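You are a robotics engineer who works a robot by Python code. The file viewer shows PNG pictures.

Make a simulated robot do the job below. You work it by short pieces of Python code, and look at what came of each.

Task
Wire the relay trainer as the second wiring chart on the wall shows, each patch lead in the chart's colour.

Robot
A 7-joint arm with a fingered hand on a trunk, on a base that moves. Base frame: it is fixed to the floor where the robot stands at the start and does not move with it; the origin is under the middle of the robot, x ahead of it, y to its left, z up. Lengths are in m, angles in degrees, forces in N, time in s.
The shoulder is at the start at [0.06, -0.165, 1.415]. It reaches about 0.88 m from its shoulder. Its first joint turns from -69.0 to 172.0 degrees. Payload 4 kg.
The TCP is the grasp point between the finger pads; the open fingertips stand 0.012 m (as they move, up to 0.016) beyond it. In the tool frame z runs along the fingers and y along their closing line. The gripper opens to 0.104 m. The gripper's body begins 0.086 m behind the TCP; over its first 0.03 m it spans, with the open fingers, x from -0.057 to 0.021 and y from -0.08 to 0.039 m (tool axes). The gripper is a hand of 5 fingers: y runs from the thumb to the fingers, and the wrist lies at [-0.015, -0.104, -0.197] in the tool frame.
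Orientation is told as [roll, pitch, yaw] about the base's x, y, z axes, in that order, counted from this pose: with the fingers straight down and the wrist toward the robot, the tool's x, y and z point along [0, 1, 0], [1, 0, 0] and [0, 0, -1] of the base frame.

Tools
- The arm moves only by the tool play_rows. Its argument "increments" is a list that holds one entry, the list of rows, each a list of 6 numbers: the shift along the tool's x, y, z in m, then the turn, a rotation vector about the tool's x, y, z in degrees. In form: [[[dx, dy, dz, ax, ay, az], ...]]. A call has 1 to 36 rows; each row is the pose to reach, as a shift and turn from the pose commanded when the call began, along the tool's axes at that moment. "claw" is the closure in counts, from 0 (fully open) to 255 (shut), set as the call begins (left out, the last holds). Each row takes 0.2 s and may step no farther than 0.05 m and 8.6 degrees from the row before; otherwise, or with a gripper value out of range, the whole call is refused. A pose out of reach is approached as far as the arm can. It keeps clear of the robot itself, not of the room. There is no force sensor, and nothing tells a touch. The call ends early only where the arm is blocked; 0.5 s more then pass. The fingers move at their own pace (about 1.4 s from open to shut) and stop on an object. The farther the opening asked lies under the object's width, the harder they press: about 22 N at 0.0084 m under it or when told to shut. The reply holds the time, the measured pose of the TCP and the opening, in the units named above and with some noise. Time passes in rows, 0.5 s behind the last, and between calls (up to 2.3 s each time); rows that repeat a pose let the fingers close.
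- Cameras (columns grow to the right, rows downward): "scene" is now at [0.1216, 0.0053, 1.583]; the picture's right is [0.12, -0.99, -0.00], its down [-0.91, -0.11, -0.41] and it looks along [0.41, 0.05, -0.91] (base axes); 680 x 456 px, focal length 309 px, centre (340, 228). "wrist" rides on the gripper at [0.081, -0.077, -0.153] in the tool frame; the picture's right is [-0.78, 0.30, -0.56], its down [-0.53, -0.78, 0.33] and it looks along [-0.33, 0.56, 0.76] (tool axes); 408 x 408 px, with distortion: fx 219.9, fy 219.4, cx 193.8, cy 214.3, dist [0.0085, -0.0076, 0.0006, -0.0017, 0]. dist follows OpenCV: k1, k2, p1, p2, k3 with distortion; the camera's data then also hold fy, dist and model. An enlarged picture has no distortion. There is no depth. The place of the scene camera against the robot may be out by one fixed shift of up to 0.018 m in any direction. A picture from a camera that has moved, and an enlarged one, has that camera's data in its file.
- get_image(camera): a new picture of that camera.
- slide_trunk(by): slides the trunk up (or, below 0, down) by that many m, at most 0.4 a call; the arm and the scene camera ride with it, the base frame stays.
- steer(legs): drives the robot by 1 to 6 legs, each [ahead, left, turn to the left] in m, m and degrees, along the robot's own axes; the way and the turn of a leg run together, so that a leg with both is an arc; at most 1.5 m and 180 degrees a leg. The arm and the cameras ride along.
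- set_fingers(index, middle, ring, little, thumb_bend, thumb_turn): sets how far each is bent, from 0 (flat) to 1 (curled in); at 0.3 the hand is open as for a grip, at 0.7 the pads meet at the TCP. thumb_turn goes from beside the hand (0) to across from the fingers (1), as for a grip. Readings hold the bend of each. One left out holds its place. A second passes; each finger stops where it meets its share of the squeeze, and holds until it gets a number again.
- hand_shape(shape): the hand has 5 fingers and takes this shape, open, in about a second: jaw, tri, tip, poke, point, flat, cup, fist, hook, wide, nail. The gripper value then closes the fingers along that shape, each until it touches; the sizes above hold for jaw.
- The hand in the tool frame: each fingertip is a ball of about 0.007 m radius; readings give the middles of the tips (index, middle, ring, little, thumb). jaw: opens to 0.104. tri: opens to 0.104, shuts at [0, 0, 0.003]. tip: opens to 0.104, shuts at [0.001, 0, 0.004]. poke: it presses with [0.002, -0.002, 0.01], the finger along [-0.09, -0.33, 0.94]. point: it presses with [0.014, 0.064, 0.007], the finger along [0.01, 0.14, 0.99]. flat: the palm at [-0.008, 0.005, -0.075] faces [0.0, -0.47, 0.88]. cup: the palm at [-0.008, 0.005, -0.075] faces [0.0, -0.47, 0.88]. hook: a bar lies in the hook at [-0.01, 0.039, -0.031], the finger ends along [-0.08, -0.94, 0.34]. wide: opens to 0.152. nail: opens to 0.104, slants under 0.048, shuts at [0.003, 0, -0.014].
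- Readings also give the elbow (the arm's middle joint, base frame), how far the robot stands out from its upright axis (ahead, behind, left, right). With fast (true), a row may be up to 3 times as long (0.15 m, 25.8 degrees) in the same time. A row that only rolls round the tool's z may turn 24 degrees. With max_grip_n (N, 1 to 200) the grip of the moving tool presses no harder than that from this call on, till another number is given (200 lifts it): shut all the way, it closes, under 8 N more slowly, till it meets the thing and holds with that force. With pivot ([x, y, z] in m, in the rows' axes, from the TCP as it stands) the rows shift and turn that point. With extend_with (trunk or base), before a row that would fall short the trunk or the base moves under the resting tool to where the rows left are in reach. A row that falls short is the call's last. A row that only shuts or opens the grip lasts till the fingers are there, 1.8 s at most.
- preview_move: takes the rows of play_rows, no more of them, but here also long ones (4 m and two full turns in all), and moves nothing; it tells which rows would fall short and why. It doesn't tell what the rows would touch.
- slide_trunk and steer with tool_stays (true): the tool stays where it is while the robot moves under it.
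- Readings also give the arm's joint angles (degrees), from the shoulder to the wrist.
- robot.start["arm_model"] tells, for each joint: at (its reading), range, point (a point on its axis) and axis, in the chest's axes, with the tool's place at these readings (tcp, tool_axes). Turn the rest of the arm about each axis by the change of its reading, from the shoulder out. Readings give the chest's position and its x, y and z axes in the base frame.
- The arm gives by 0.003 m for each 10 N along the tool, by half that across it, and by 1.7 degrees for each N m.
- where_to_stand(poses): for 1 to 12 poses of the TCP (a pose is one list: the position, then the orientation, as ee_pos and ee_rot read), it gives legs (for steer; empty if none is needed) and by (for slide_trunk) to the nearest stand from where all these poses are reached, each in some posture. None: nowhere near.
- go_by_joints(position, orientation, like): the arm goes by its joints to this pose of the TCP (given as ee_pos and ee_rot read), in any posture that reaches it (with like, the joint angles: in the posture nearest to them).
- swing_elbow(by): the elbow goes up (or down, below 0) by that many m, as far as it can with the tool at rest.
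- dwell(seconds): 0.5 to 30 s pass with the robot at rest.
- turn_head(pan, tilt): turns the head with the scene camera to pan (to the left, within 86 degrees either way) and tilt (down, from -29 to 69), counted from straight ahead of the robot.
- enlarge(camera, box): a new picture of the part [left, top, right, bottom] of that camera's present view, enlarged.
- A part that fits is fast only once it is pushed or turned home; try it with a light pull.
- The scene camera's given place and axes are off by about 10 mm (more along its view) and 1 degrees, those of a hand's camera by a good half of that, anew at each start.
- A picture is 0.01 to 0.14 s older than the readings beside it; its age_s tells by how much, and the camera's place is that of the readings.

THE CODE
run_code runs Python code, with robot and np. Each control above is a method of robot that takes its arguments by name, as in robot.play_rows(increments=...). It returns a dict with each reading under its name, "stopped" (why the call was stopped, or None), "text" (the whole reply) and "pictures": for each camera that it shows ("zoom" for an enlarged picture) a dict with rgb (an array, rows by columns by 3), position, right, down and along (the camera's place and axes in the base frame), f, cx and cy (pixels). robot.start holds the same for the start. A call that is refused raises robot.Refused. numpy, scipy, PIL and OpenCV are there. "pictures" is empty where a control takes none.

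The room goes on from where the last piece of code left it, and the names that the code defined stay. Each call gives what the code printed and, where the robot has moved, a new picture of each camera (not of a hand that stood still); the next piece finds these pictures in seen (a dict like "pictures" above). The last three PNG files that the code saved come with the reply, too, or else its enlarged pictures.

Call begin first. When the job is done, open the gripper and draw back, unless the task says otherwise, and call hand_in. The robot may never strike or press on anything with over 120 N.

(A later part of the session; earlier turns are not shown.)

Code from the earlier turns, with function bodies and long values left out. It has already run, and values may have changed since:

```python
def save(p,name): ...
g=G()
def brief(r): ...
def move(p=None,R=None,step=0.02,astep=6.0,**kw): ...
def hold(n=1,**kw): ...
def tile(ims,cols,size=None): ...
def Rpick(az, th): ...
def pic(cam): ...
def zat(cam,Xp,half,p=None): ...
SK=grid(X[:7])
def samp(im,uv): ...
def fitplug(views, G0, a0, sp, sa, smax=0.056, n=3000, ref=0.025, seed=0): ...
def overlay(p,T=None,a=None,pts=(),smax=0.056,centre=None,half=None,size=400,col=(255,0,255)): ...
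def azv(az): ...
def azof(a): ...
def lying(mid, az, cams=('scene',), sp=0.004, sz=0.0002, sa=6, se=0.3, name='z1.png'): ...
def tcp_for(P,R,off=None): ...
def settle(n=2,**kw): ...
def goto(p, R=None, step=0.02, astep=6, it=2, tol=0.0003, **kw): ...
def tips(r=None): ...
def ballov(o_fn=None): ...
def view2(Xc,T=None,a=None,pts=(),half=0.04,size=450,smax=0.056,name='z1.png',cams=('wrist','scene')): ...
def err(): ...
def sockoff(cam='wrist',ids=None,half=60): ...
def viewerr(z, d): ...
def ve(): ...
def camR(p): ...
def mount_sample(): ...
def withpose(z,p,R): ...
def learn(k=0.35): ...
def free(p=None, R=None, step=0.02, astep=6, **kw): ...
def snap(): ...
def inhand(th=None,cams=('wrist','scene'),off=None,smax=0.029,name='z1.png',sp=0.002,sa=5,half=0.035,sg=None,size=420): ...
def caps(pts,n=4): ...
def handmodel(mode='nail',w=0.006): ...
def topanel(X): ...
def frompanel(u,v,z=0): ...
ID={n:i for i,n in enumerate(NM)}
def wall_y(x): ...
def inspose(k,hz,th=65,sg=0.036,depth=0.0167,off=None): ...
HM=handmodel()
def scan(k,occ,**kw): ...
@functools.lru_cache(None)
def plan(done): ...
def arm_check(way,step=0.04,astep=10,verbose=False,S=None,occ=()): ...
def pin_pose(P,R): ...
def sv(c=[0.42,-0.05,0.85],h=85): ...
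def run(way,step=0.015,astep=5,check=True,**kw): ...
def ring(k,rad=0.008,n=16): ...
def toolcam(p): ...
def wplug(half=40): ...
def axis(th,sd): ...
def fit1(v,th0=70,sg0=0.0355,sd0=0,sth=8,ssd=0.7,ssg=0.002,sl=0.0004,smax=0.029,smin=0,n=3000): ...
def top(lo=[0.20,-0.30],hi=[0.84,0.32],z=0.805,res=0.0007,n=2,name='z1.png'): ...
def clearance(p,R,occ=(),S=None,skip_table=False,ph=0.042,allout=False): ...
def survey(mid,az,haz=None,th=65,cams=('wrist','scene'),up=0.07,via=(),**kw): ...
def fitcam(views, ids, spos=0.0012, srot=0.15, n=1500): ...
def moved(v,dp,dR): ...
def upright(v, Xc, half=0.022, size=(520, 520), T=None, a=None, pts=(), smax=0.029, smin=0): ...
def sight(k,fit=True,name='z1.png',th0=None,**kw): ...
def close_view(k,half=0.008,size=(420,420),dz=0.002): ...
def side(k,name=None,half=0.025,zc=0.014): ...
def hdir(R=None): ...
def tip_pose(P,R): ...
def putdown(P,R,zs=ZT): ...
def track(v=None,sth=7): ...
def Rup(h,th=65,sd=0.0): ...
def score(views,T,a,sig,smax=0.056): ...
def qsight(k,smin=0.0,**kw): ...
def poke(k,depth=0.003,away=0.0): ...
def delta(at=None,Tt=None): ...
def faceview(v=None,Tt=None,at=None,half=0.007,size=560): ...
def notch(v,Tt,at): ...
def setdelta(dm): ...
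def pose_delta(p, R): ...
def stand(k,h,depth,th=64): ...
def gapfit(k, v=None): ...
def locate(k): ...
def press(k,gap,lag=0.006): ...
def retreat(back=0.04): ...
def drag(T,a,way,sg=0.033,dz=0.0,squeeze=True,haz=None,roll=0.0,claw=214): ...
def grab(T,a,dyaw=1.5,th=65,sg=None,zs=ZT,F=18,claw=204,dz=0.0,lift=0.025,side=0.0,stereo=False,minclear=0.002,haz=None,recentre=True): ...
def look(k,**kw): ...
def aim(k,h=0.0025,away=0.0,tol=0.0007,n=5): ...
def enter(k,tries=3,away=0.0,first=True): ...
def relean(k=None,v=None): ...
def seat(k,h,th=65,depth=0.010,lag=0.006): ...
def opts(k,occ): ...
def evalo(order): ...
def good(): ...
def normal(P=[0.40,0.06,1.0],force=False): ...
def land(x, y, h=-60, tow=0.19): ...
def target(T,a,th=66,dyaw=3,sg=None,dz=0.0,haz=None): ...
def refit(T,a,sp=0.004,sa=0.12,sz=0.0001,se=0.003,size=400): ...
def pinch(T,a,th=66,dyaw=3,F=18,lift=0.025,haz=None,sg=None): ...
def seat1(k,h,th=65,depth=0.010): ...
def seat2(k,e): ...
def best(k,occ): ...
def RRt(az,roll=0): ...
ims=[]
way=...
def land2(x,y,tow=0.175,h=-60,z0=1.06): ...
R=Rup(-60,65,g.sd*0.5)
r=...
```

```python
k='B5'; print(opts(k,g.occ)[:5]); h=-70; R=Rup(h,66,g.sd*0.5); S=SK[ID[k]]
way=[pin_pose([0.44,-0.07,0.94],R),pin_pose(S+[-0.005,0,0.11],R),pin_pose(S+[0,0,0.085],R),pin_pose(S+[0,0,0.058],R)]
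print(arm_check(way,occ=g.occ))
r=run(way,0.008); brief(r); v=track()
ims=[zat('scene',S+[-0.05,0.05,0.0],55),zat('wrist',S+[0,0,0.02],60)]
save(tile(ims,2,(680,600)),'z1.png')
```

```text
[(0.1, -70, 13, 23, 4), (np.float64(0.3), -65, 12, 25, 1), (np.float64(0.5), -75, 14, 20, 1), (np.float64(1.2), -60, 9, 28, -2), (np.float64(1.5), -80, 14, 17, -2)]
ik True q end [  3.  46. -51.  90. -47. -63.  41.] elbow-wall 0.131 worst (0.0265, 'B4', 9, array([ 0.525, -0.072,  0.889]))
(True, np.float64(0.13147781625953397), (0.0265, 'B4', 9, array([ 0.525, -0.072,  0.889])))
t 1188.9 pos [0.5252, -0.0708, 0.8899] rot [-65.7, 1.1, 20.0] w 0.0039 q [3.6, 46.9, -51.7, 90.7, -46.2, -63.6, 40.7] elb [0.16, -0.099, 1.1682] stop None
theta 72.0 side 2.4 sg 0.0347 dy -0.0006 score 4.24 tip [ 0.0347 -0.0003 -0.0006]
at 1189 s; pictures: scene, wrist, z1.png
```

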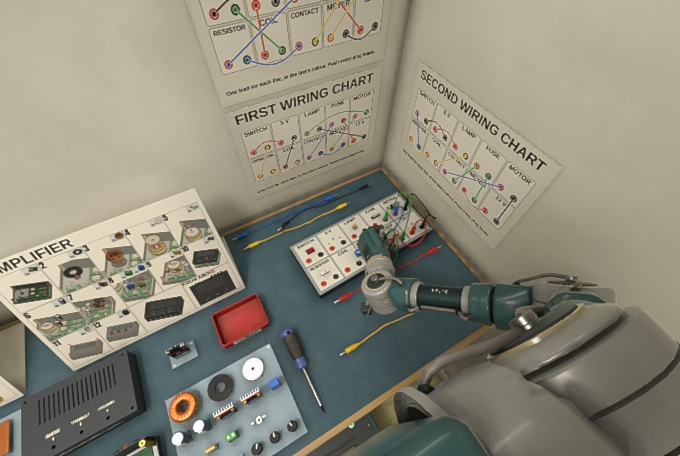

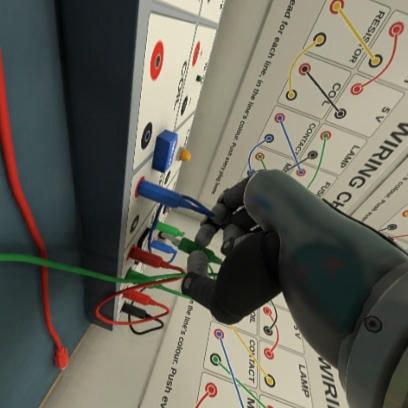

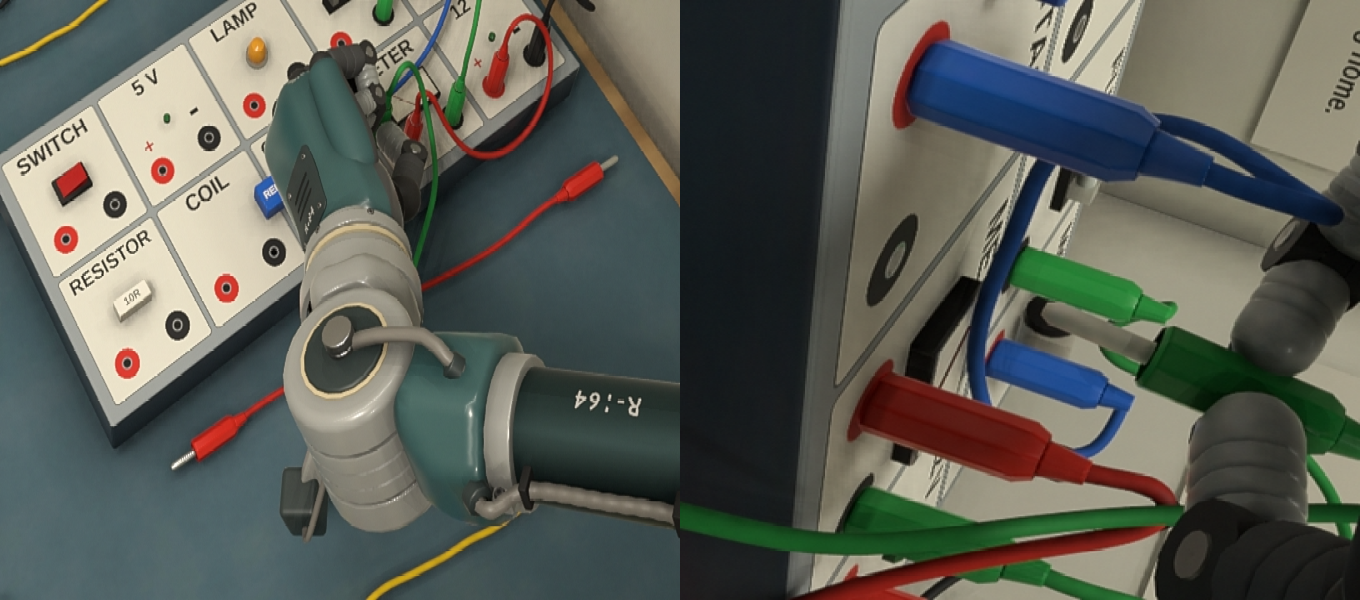

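```python
ok=enter(k,3); print(ok); save(tile(g.ims,3,(400,400)),'z1.png')
```

```text
B5 tip: away -0.2 right -0.6 up 23.5 | th 72.1 sg 34.6 | tilt away -5.1 right -4.2 | lag -0.4 |  4.29
     lean: model 3.9 seen 6.3 -> th 74.3 sd 1.4 away -1.7
  B5 tip: away 0.6 right 0.1 up 8.6 | th 74.3 sg 34.4 | tilt away -7.6 right -4.2 | lag 0.0 |  3.86
     lean: model 6.5 seen 6.8 -> th 74.6 sd 1.2 away 0.4
  B5 tip: away 0.2 right 0.3 up 2.5 | th 73.6 sg 34.4 | tilt away -7.1 right -3.7 | lag 0.1 |  3.63
     lean: model 5.9 seen None -> th 73.6 sd 1.2 away 0.2
  B5 tip: away -1.1 right -0.3 up -1.7 | th 76.4 sg 34.3 | tilt away -9.8 right -4.6 | lag 0.6 |  3.80
IN
     lean: model 8.7 seen 4.8 -> th 73.0 sd 2.4 away 1.2
True
at 1193 s; pictures: scene, wrist, z1.png
```

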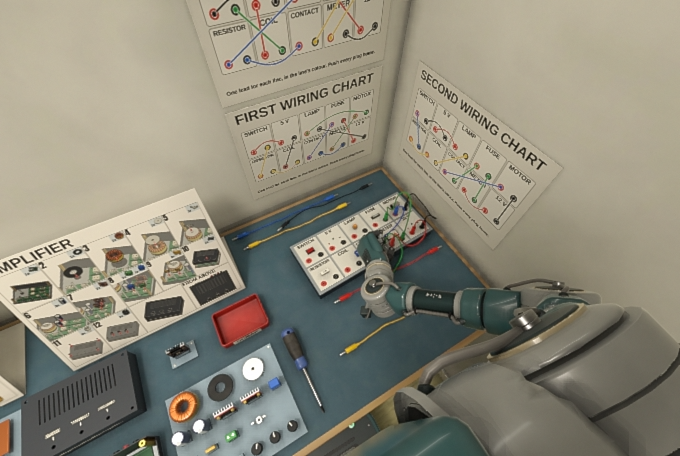

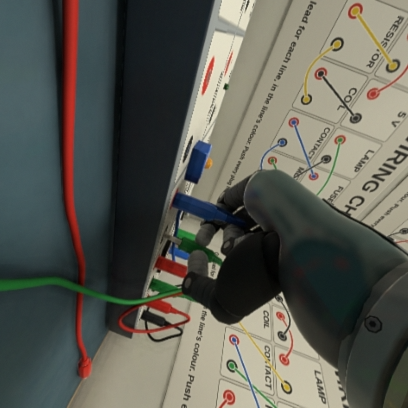

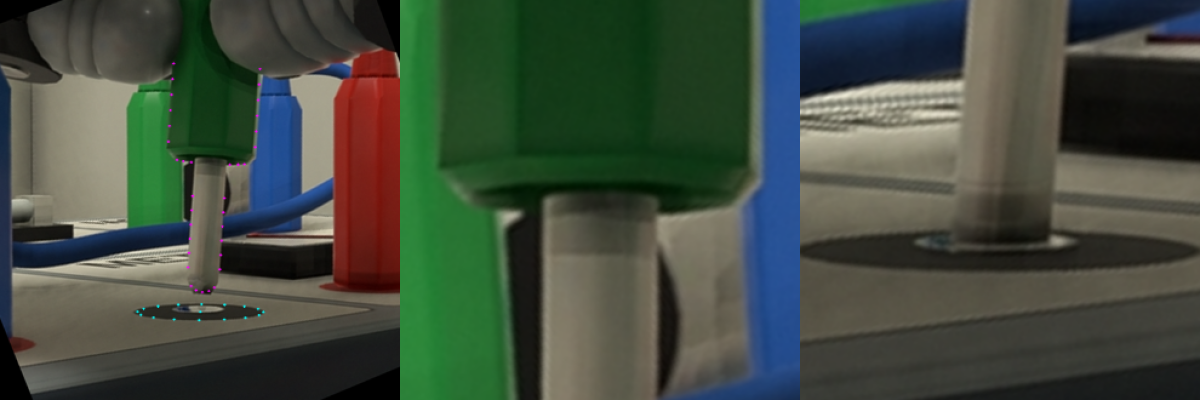

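```python
ims,e=seat1(k,h,65,0.0092); save(tile(ims,2),'z1.png')
```

```text
clear [('B4', 9, 35), ('relay', 15, 7), ('box', 20, 0), ('B6', 25, 12)]
  B5 tip: away 1.2 right 0.1 up -6.8 | th 64.8 sg 36.1 | tilt away 0.4 right 0.4 | lag 0.2 |  3.53
  err [-0.  -1.1  0.7]
at 1197 s; pictures: scene, wrist, z1.png
```

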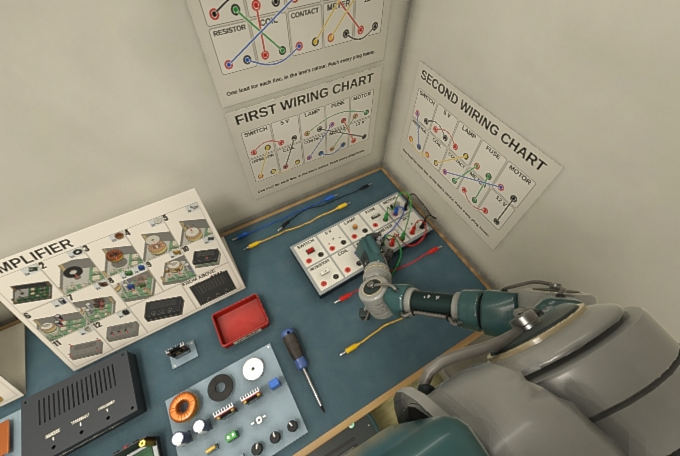

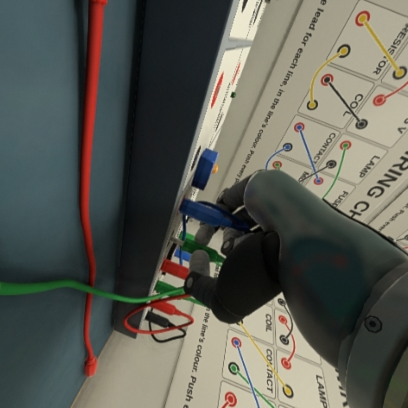

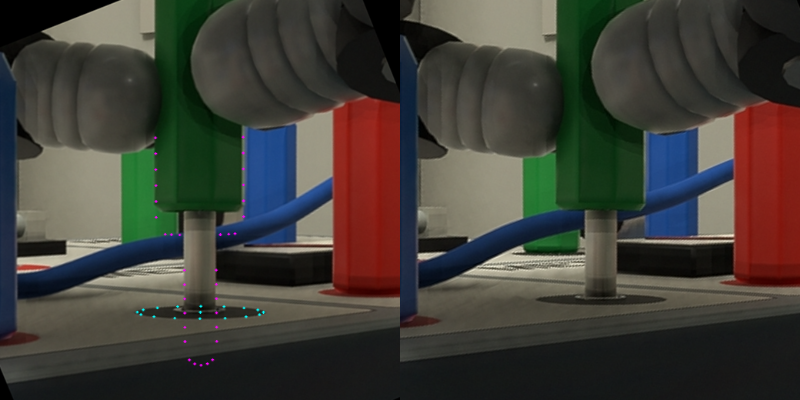

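```python
move(g.p+[0,0,-0.0038],step=0.0015,tol=0.012); hold(1); e,_=err(); print(e); im=side(k); save(im,'z1.png')
```

```text
[ 1.5 -0.2  0.8]
at 1198 s; pictures: scene, wrist, z1.png
```

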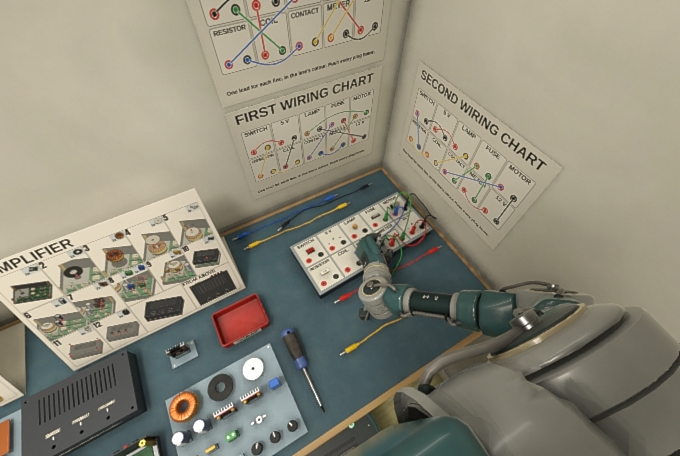

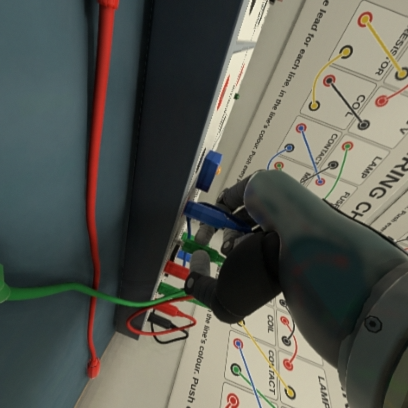

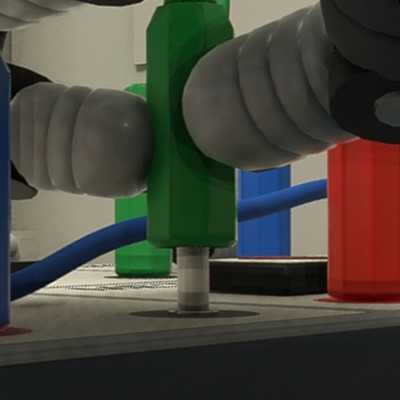

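```python
im=seat2(k,e); pi=press(k,0.0082,0.006); g.occ.append(k)
free(g.p-hdir()*0.006+[0,0,0.022],step=0.008); pi.append(side(k,half=0.025))
save(tile([im]+pi,3,(330,330)),'z1.png')
```

```text
press start offset [ 0.5  0.7 -0.1]
  pressed (array([ 0.5, -0.7,  6.8]), array([-0.1, -0.6, -0. ]))
at 1214 s; pictures: scene, wrist, z1.png
```

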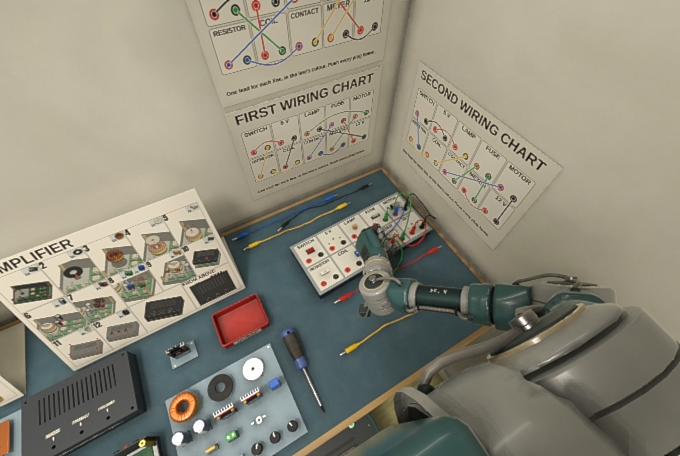

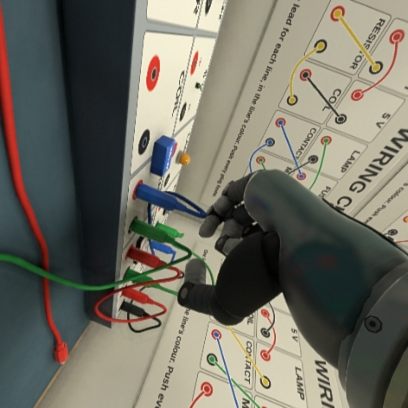

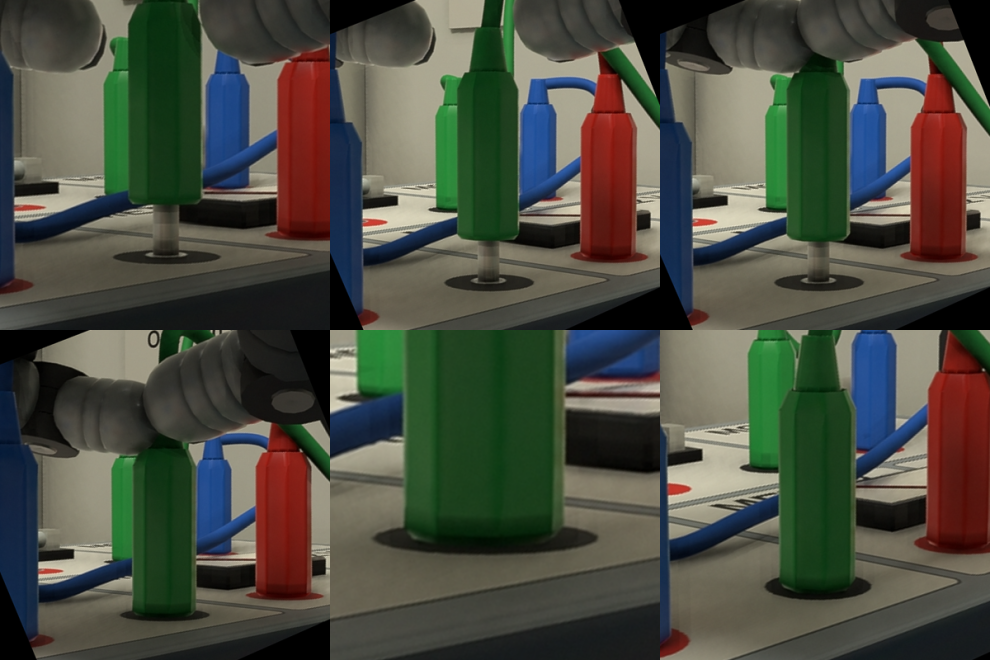

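```python
def away(view=True,lo=[0.28,-0.26],hi=[0.68,0.20]):
    free(g.p-hdir()*0.025+[0,0,0.035],step=0.01); free(g.p-hdir()*0.04+[0,0,0.04],step=0.015)
    r=run([pin_pose([0.43,-0.03,1.0],Rpick(90,100))],0.02); normal(); brief(g.r)
    r=run([pin_pose([0.34,-0.11,0.98],Rpick(90,75))],0.02); brief(r)
    if view: top(lo,hi,res=0.0005)
away()
```

```text
t 1220.7 pos [0.4304, -0.0361, 0.9844] rot [-10.2, 0.0, -0.1] w 0.0213 q [-18.6, 82.1, -27.6, 126.2, 6.6, -49.0, 71.5] elb [0.1304, -0.1986, 1.354] stop None
t 1225.2 pos [0.3398, -0.1089, 0.9639] rot [15.0, -0.2, 0.3] w 0.0213 q [-44.4, 31.0, 38.7, 108.9, 75.9, -55.3, -26.1] elb [-0.0583, -0.0446, 1.2005] stop None
at 1225 s; pictures: scene, wrist, z1.png
```

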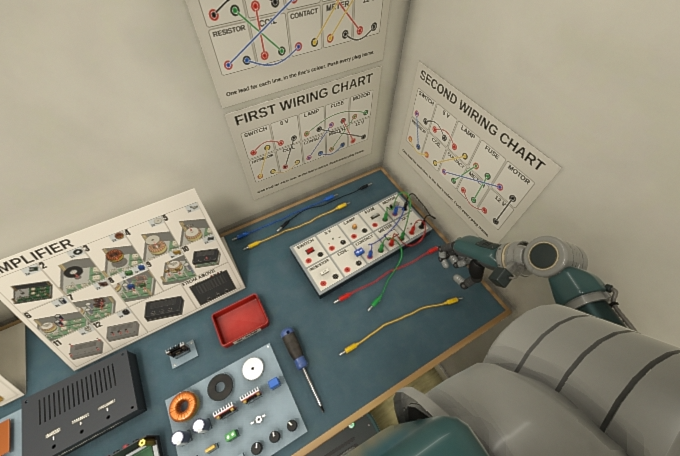

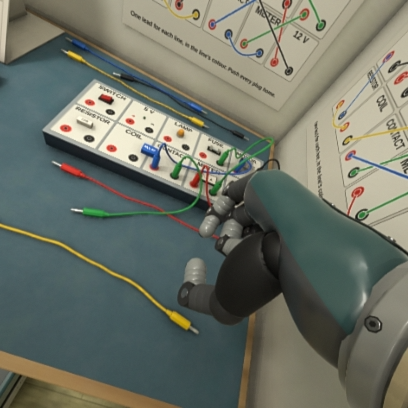

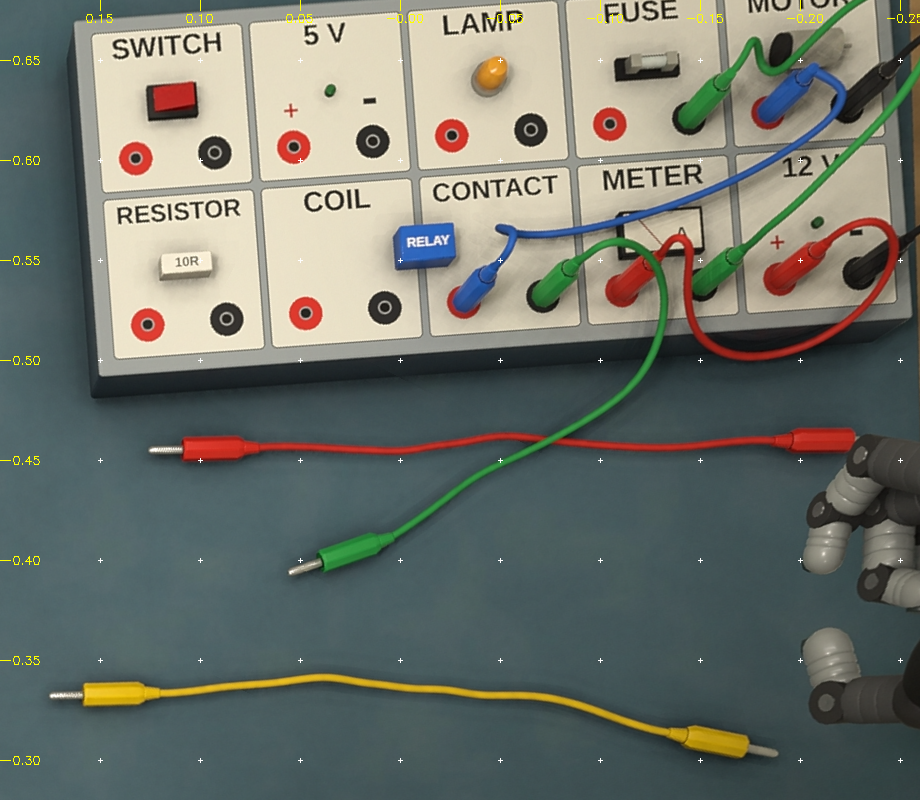

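```python
T,a=survey([0.404,0.027,0.8055],108,cams=('wrist',),sz=0.0003,sp=0.003,sa=4)
grab(T,a,th=66,dyaw=3); print(good())
```

```text
ik True q end [-23.  33.  15.  86.  84. -59. -45.] elbow-wall 0.234 worst (0.0561, 'wall', 69, array([ 0.354, -0.087,  0.939]))
t 1227.5 pos [0.3945, -0.0185, 0.8606] rot [24.8, 0.1, 18.1] w 0.0213 q [-23.2, 32.3, 15.4, 87.1, 82.3, -59.0, -44.2] elb [0.0355, -0.0502, 1.1437] stop None
tip [0.3939 0.0578 0.8056] pinch [0.4056 0.0238 0.8056] az 109.1 el -0.1 [3.45]
clear [('box', 24, 46), ('B4', 39, 46), ('B5', 45, 46), ('relay', 65, 46)]
recentre [ 1.  -1.2  0. ] az 109.9 [3.8]
down (array([-1.1, -1.1,  0.9]), array([ 0. ,  0.2, -0.1]))
shut (array([-1.3, -1.1,  1.2]), array([ 0. ,  0.2, -0.1])) 0.0051
width 0.0032 [0.0033, 0.0076, -0.0129] [0.0032, -0.0118, -0.015]
theta 66.3 side 0.4 sg 0.0363 dy 0.0005 score 3.88 tip [ 0.035  -0.0004  0.0033]
hold: width 0.0032 tips gap 0.0194 lean seen 2.5838821980253797 model -1.0
True
at 1239 s; pictures: scene, wrist, z1.png
```

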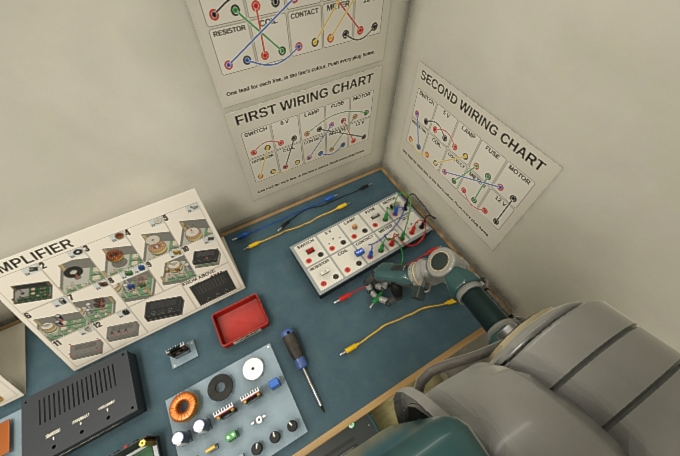

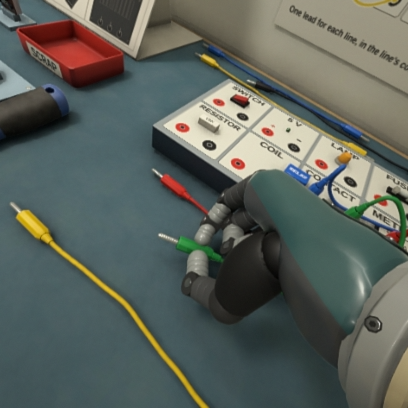

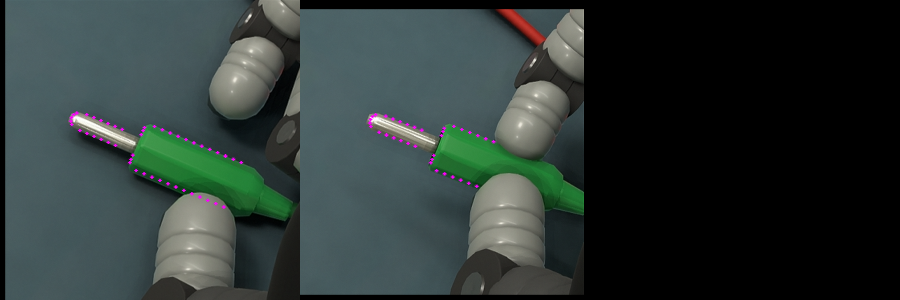

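```python
k='T6'; print(opts(k,g.occ)[:6]); h=-70; S=SK[ID[k]]; R=Rup(h,66,g.sd*0.5); ims=[]
way=[pin_pose([0.415,0.005,0.88],Rpick(102,76)),pin_pose([0.43,-0.03,0.95],Rpick(90,115)),pin_pose([0.46,-0.06,0.98],R)]
print(arm_check(way,occ=g.occ))
r=run(way,0.012,4); sv([0.5,-0.08,0.87],60); track()
way=[pin_pose([0.53,-0.085,0.99],R),pin_pose(S+[0,0,0.13],R),pin_pose(S+[0,0,0.09],R)]
print(arm_check(way,occ=g.occ))
r=run(way,0.01,4); brief(r); track(); sv([0.55,-0.08,0.87],60); ims.append(zat('wrist',S+[0,0,0.03],80))
save(tile(ims,3,(450,450)),'z1.png')
for hh in (-62,-66,-70,-74,-78):
    print(hh,clearance(*pin_pose(S+[0,0,0.0265],Rup(hh,65,g.sd)),g.occ,HM,True,allout=True))
```

```text
[(0.1, -70, 8, 10, 4), (0.1, -60, 11, 9, 3), (np.float64(0.6), -55, 10, 13, 0), (np.float64(2.0), -35, 9, 23, -4), (np.float64(2.9), -30, 8, 11, -7), (np.float64(3.0), -40, 10, 9, -7)]
ik True q end [-29.  13.   6. 115. -46. -34.  -8.] elbow-wall 0.257 worst (0.047, 'box', 48, array([0.411, 0.016, 0.842]))
(True, np.float64(0.2570846244871079), (0.047, 'box', 48, array([0.411, 0.016, 0.842])))
theta 66.5 side 0.2 sg 0.0372 dy 0.0004 score 4.35 tip [ 0.0358 -0.0007  0.0035]
ik True q end [ -2.  15.   2.  83. -50. -28.  -4.] elbow-wall 0.309 worst (0.0496, 'T7', 12, array([ 0.608, -0.105,  0.921]))
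(True, np.float64(0.3091823206530171), (0.0496, 'T7', 12, array([ 0.608, -0.105,  0.921])))
t 1250.6 pos [0.6082, -0.1051, 0.9208] rot [-66.1, 0.5, 20.0] w 0.0025 q [-2.4, 13.9, 2.7, 83.2, -50.4, -27.6, -4.6] elb [0.1374, 0.055, 1.0853] stop None
theta 69.1 side 0.3 sg 0.0367 dy -0.0001 score 3.87 tip [ 0.036  -0.0011  0.0018]
-62 [('B5', 10, 23), ('lamp', 11, 9), ('fuse', 12, 0), ('B6', 14, 19)]
-66 [('fuse', 11, 1), ('lamp', 11, 9), ('B5', 13, 23), ('meter', 14, 15)]
-70 [('box', 7, 75), ('fuse', 11, 1), ('lamp', 12, 9), ('meter', 14, 15)]
-74 [('box', -1, 75), ('fuse', 10, 1), ('lamp', 12, 9), ('meter', 14, 15)]
-78 [('box', -5, 75), ('fuse', 10, 1), ('lamp', 13, 9), ('meter', 14, 15)]
at 1251 s; pictures: scene, wrist, z1.png
```

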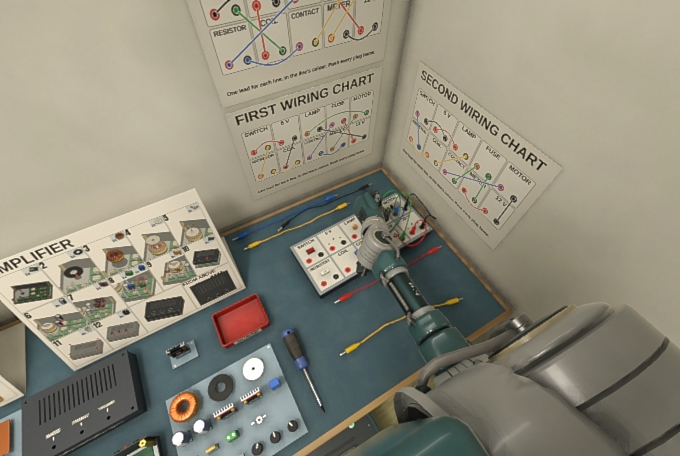

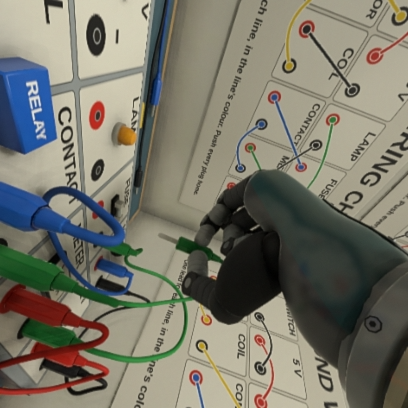

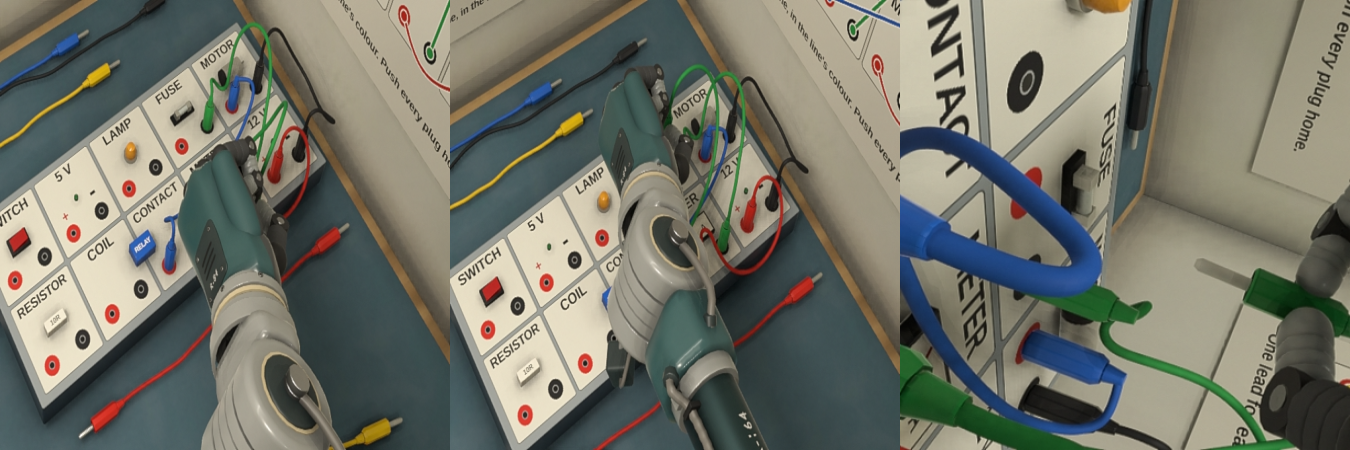

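```python
ims=[]
for h in (-70,-58):
    R=Rup(h,66,g.sd*0.5)
    way=[pin_pose(S+[0,0,0.075],R),pin_pose(S+[0,0,0.055],R)]
    print(arm_check(way,occ=g.occ))
    r=run(way,0.006,3); track(); ims.append(side(k,half=0.035,zc=0.02))
    if h==-70: r=run([pin_pose(S+[0,0,0.075],R)],0.008)
save(tile(ims,2,(500,500)),'z1.png')
```

```text
ik True q end [ -1.  10.   7.  75. -63. -21.   4.] elbow-wall 0.350 worst (0.0256, 'box', 75, array([ 0.608, -0.105,  0.886]))
(True, np.float64(0.3500915512776686), (0.0256, 'box', 75, array([ 0.608, -0.105,  0.886])))
theta 67.3 side 0.9 sg 0.0369 dy -0.0002 score 2.42 tip [ 0.0357 -0.0009  0.003 ]
ik True q end [ -4.  18.   3.  76. -54. -11.   2.] elbow-wall 0.297 worst (0.0261, 'T7', 12, array([ 0.611, -0.103,  0.886]))
(True, np.float64(0.29654196298013913), (0.0261, 'T7', 12, array([ 0.611, -0.103,  0.886])))
theta 68.9 side 0.6 sg 0.0367 dy -0.0005 score 2.95 tip [ 0.036  -0.0013  0.002 ]
at 1256 s; pictures: scene, wrist, z1.png
```

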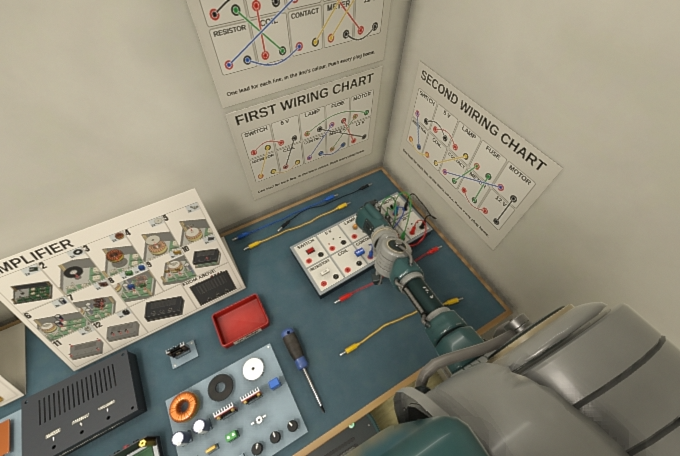

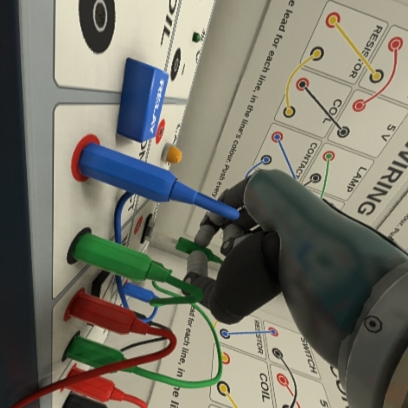

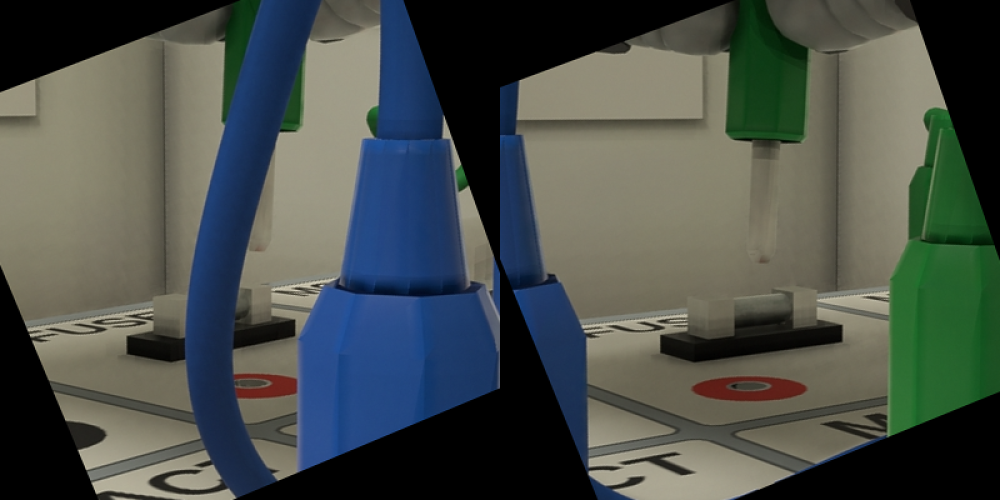

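```python
h=-59
print(clearance(*pin_pose(S+[0,0,0.0265],Rup(h,65,g.sd)),g.occ,HM,True,allout=True))
ok=enter(k,3); print(ok); brief(g.r); save(tile(g.ims,3,(400,400)),'z1.png')
```

```text
[('B5', 9, 25), ('lamp', 11, 9), ('fuse', 12, 0), ('B6', 13, 19)]
  T6 tip: away 0.6 right 1.8 up 18.2 | th 68.7 sg 36.7 | tilt away -2.6 right -1.7 | lag -0.1 |  2.70
     lean: model 1.1 seen 2.0 -> th 69.6 sd 0.0 away 0.0
  T6 tip: away 2.1 right 1.2 up 6.1 | th 69.3 sg 36.8 | tilt away -3.2 right -2.0 | lag -1.8 |  3.32
     lean: model 1.6 seen 2.1 -> th 69.7 sd 0.2 away 1.8
  T6 tip: away -0.4 right -0.6 up 3.7 | th 70.2 sg 36.6 | tilt away -4.0 right -2.1 | lag -0.7 |  3.42
     lean: model 2.6 seen 2.2 -> th 69.9 sd 0.2 away -0.2
  T6 tip: away 1.7 right -0.3 up -2.9 | th 68.0 sg 36.7 | tilt away -2.1 right -1.1 | lag -0.9 |  3.89
IN
     lean: model 0.6 seen 3.2 -> th 70.4 sd -1.0 away -0.0
True
t 1259.8 pos [0.6113, -0.1007, 0.8659] rot [-65.7, 0.2, 32.1] w 0.0016 q [-1.7, 11.5, 9.5, 71.4, -62.8, -5.0, 1.7] elb [0.1407, 0.0686, 1.0782] stop None
at 1260 s; pictures: scene, wrist, z1.png
```

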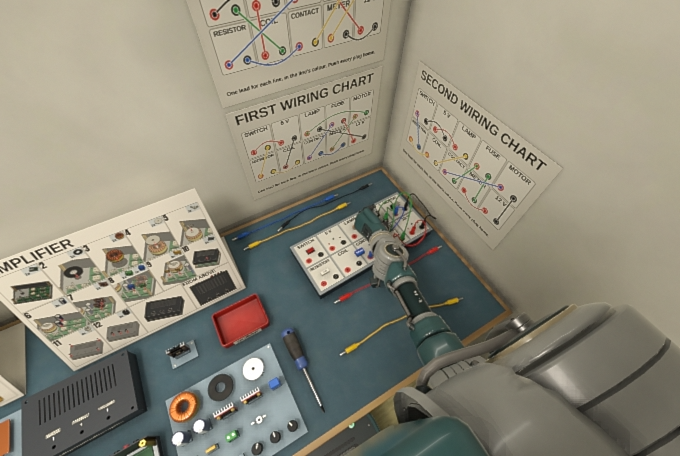

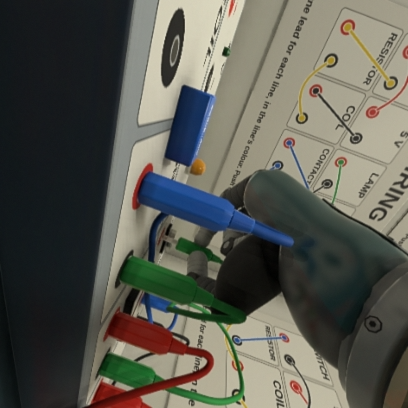

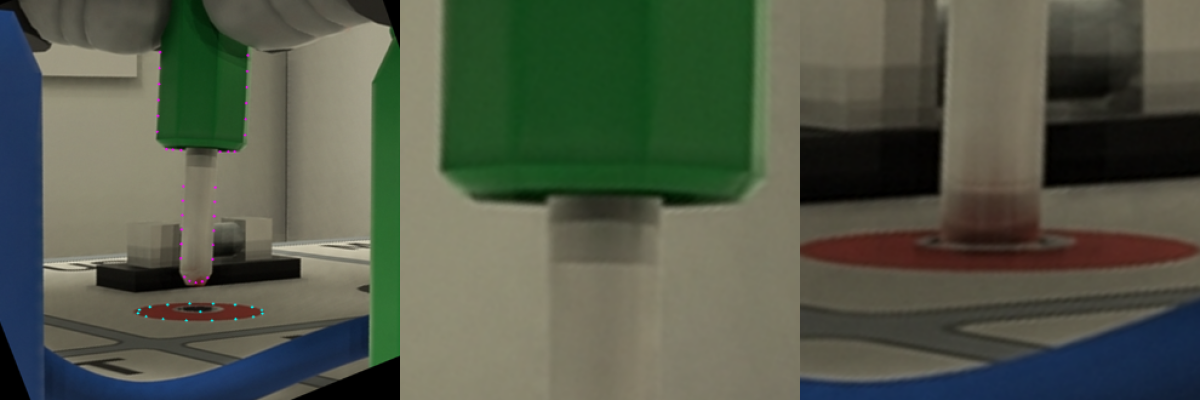

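```python
h=-58
ims,e=seat1(k,h,66,0.0095); brief(g.r); save(tile(ims,2),'z1.png')
```

```text
clear [('B5', 9, 23), ('B6', 13, 19), ('lamp', 16, 7), ('B4', 17, 64)]
  T6 tip: away 0.9 right -0.2 up -4.2 | th 65.7 sg 36.6 | tilt away 0.6 right 0.3 | lag -0.5 |  4.08
  err [ 1.7 -0.3  1.3]
t 1262.5 pos [0.6101, -0.0984, 0.8594] rot [-66.4, -0.9, 32.1] w 0.0016 q [0.1, 4.6, 19.5, 69.5, -68.8, 2.7, -2.2] elb [0.1512, 0.1051, 1.0759] stop None
at 1263 s; pictures: scene, wrist, z1.png
```

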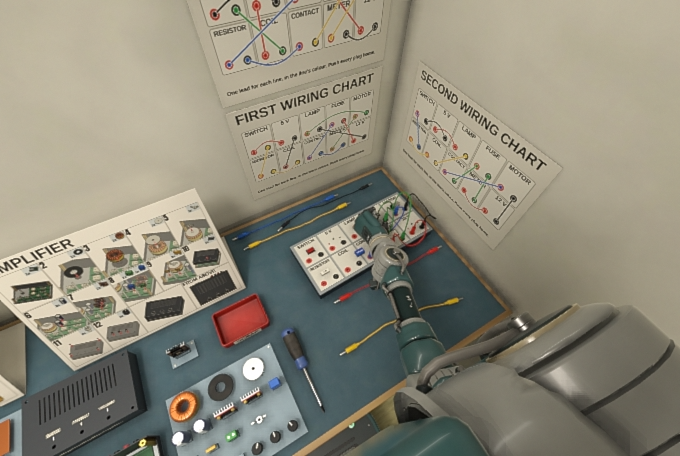

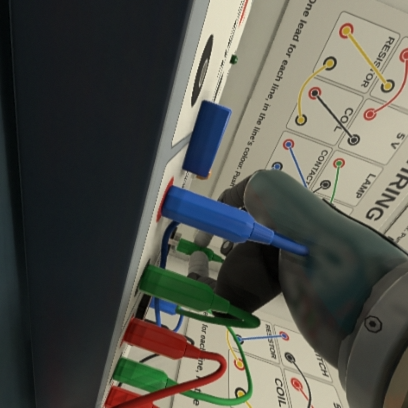

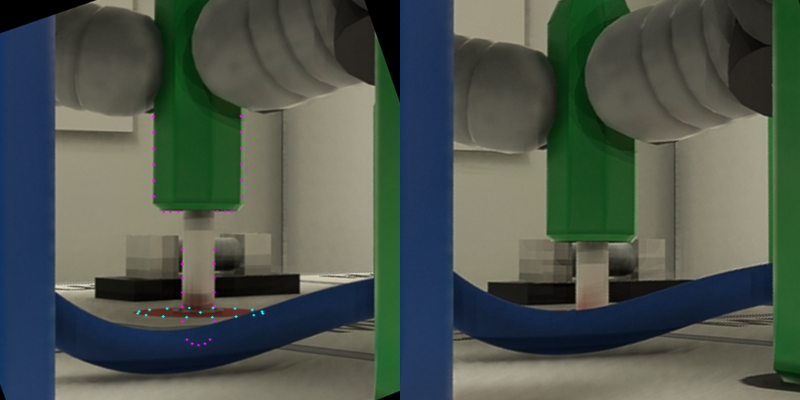

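```python
im=seat2(k,e); print(g.log); save(im,'z1.png')
```

```text
cam corr [-0.6 -0.1  0. ] [ 0.06 -0.01 -0.02] {'T6': 0.56, 'B3': 0.66, 'T3': 0.73, 'T4': 0.01, 'T5': 0.0}
tip-socket mm: away -1.1 right -0.5 up 2.8 | tilt of pin: away 0.6 right 0.3 | tool vs cmd [ 0.9 -0.2 -0.4] cam height 0.021
at 1266 s; pictures: scene, wrist, z1.png
```

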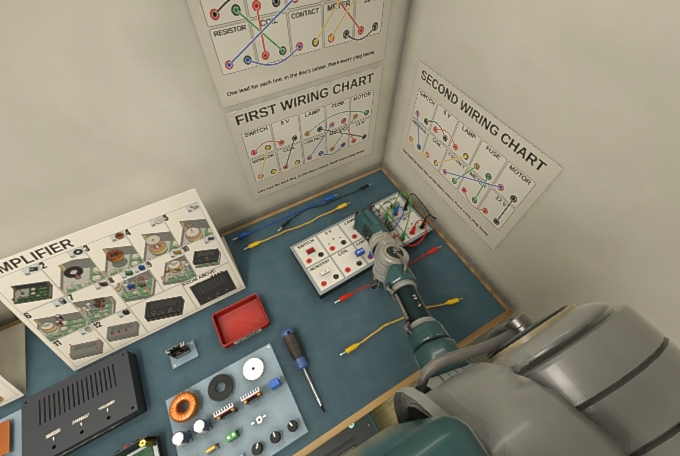

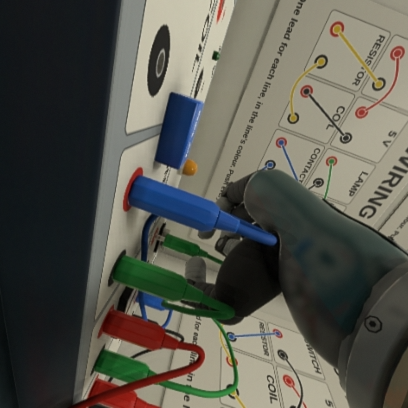

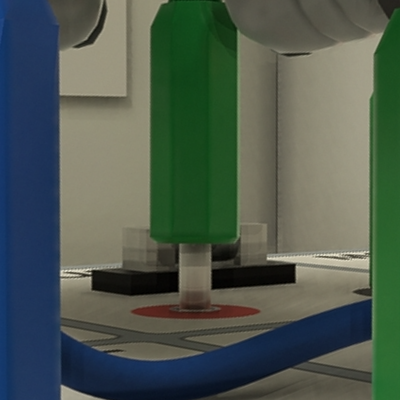

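```python
def home(k,gap):
    pi=press(k,gap,0.006); g.occ.append(k)
    free(g.p-hdir()*0.006+[0,0,0.022],step=0.008); pi.append(side(k,half=0.025))
    save(tile(pi,5,(280,280)),'z1.png')
home(k,0.0085); brief(g.r)
```

```text
press start offset [ 0.3  0.5 -0.1]
  pressed (array([ 1.7, -0.6,  7.3]), array([-0.2, -0.7,  0. ]))
t 1279.5 pos [0.6075, -0.0972, 0.891] rot [-66.4, -1.0, 32.1] w 0.0221 q [-4.9, 17.5, 2.1, 78.0, -58.6, -12.2, 5.9] elb [0.1201, 0.0326, 1.0835] stop None
at 1280 s; pictures: scene, wrist, z1.png
```

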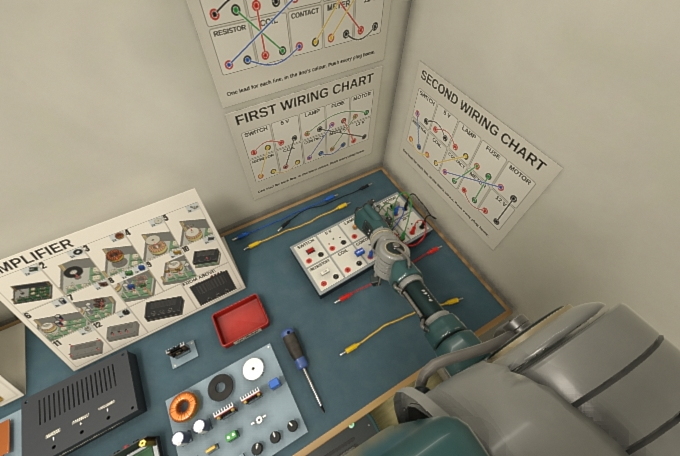

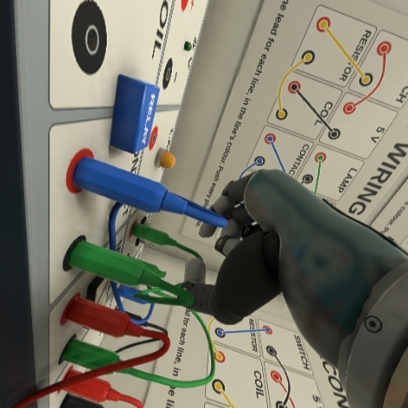

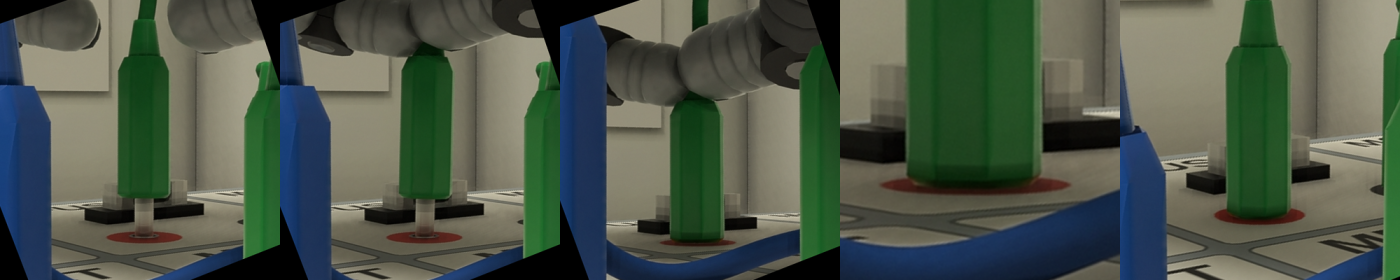

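```python
ims=[]; sv([0.57,-0.1,0.88],45)
free(g.p-hdir()*0.03+[0,0,0.015],step=0.008); sv([0.57,-0.1,0.88],45); ims.append(pic('wrist'))
save(tile(ims,3,(450,450)),'z1.png')
```

```text
at 1281 s; pictures: scene, wrist, z1.png
```

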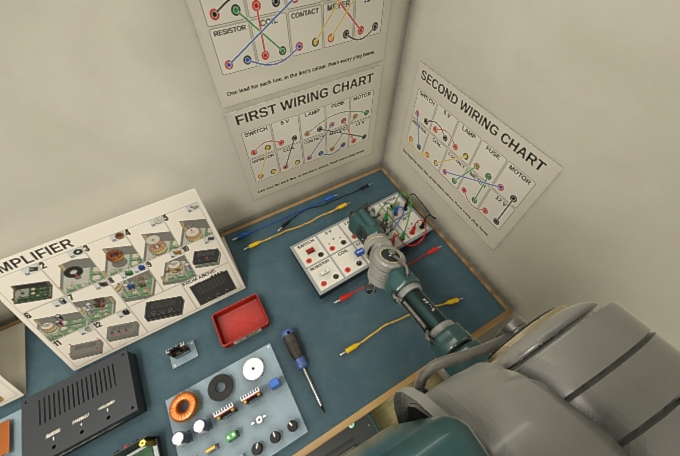

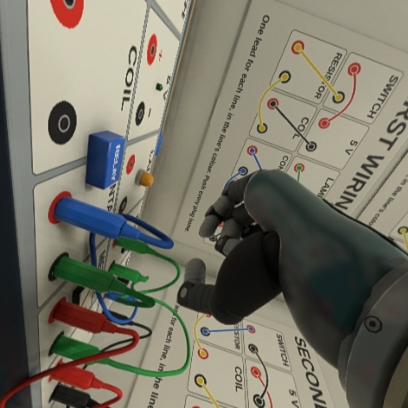

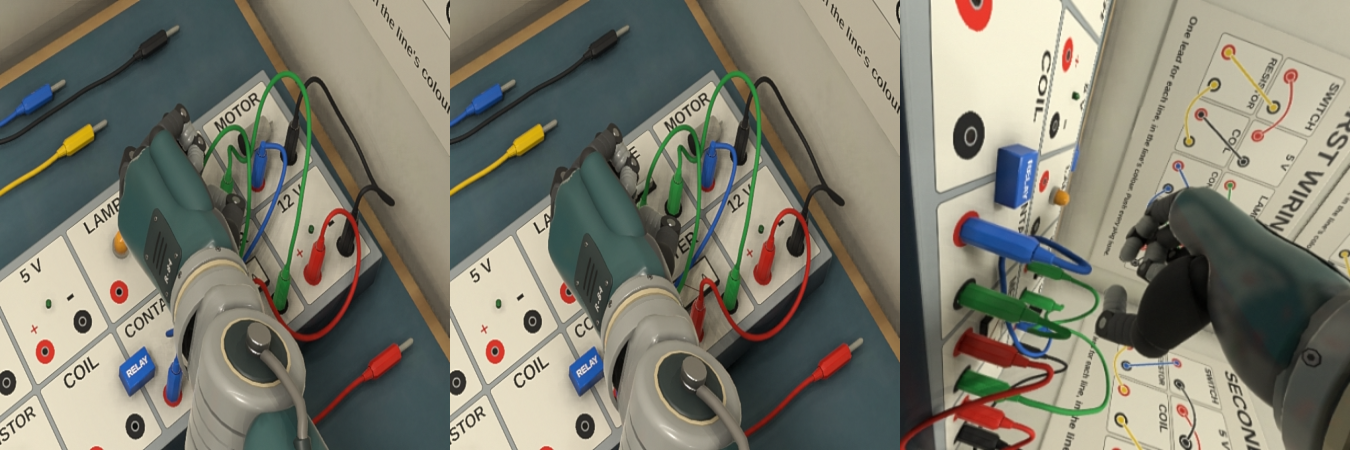

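```python
away(lo=[0.26,-0.26],hi=[0.70,0.26]); print(opts('B3',g.occ)[:4]); print(opts('T5',g.occ+['B3'])[:8]); print(opts('T5',g.occ)[:8]); print(opts('B3',g.occ+['T5'])[:4])
```

```text
t 1288.7 pos [0.4317, -0.0356, 0.9855] rot [-10.0, -0.1, 0.1] w 0.0221 q [-28.8, 30.2, 15.2, 126.0, 20.6, -63.2, 5.1] elb [0.0065, -0.037, 1.1471] stop None
t 1290.8 pos [0.3395, -0.1087, 0.9653] rot [14.9, 0.2, -0.2] w 0.0221 q [-49.9, 36.7, 36.3, 109.3, 79.1, -47.9, -23.1] elb [-0.0608, -0.0766, 1.2307] stop None
[(0.0, -55, 12, 99, 26), (0.1, -70, 10, 99, 29), (0.1, -65, 11, 99, 28), (0.1, -60, 12, 99, 27)]
[(np.float64(5.1), -30, 7, 11, -7), (np.float64(10.2), -35, 5, 23, -4), (np.float64(12.3), -15, 6, 5, -10), (np.float64(19.0), -40, 4, 9, -7), (np.float64(31.2), -10, 3, 17, -5), (np.float64(33.7), -55, 2, 13, 0), (35.4, -60, 2, 9, 3), (38.3, -70, 2, 10, 4)]
[(np.float64(5.1), -30, 7, 11, -7), (np.float64(10.2), -35, 5, 23, -4), (np.float64(12.3), -15, 6, 5, -10), (np.float64(19.0), -40, 4, 9, -7), (np.float64(31.2), -10, 3, 17, -5), (np.float64(33.7), -55, 2, 13, 0), (35.4, -60, 2, 27, 4), (38.3, -70, 2, 53, 12)]
[(0.0, -55, 12, 99, 26), (0.1, -70, 10, 99, 29), (0.1, -65, 11, 99, 28), (0.1, -60, 12, 99, 27)]
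at 1291 s; pictures: scene, wrist, z1.png
```

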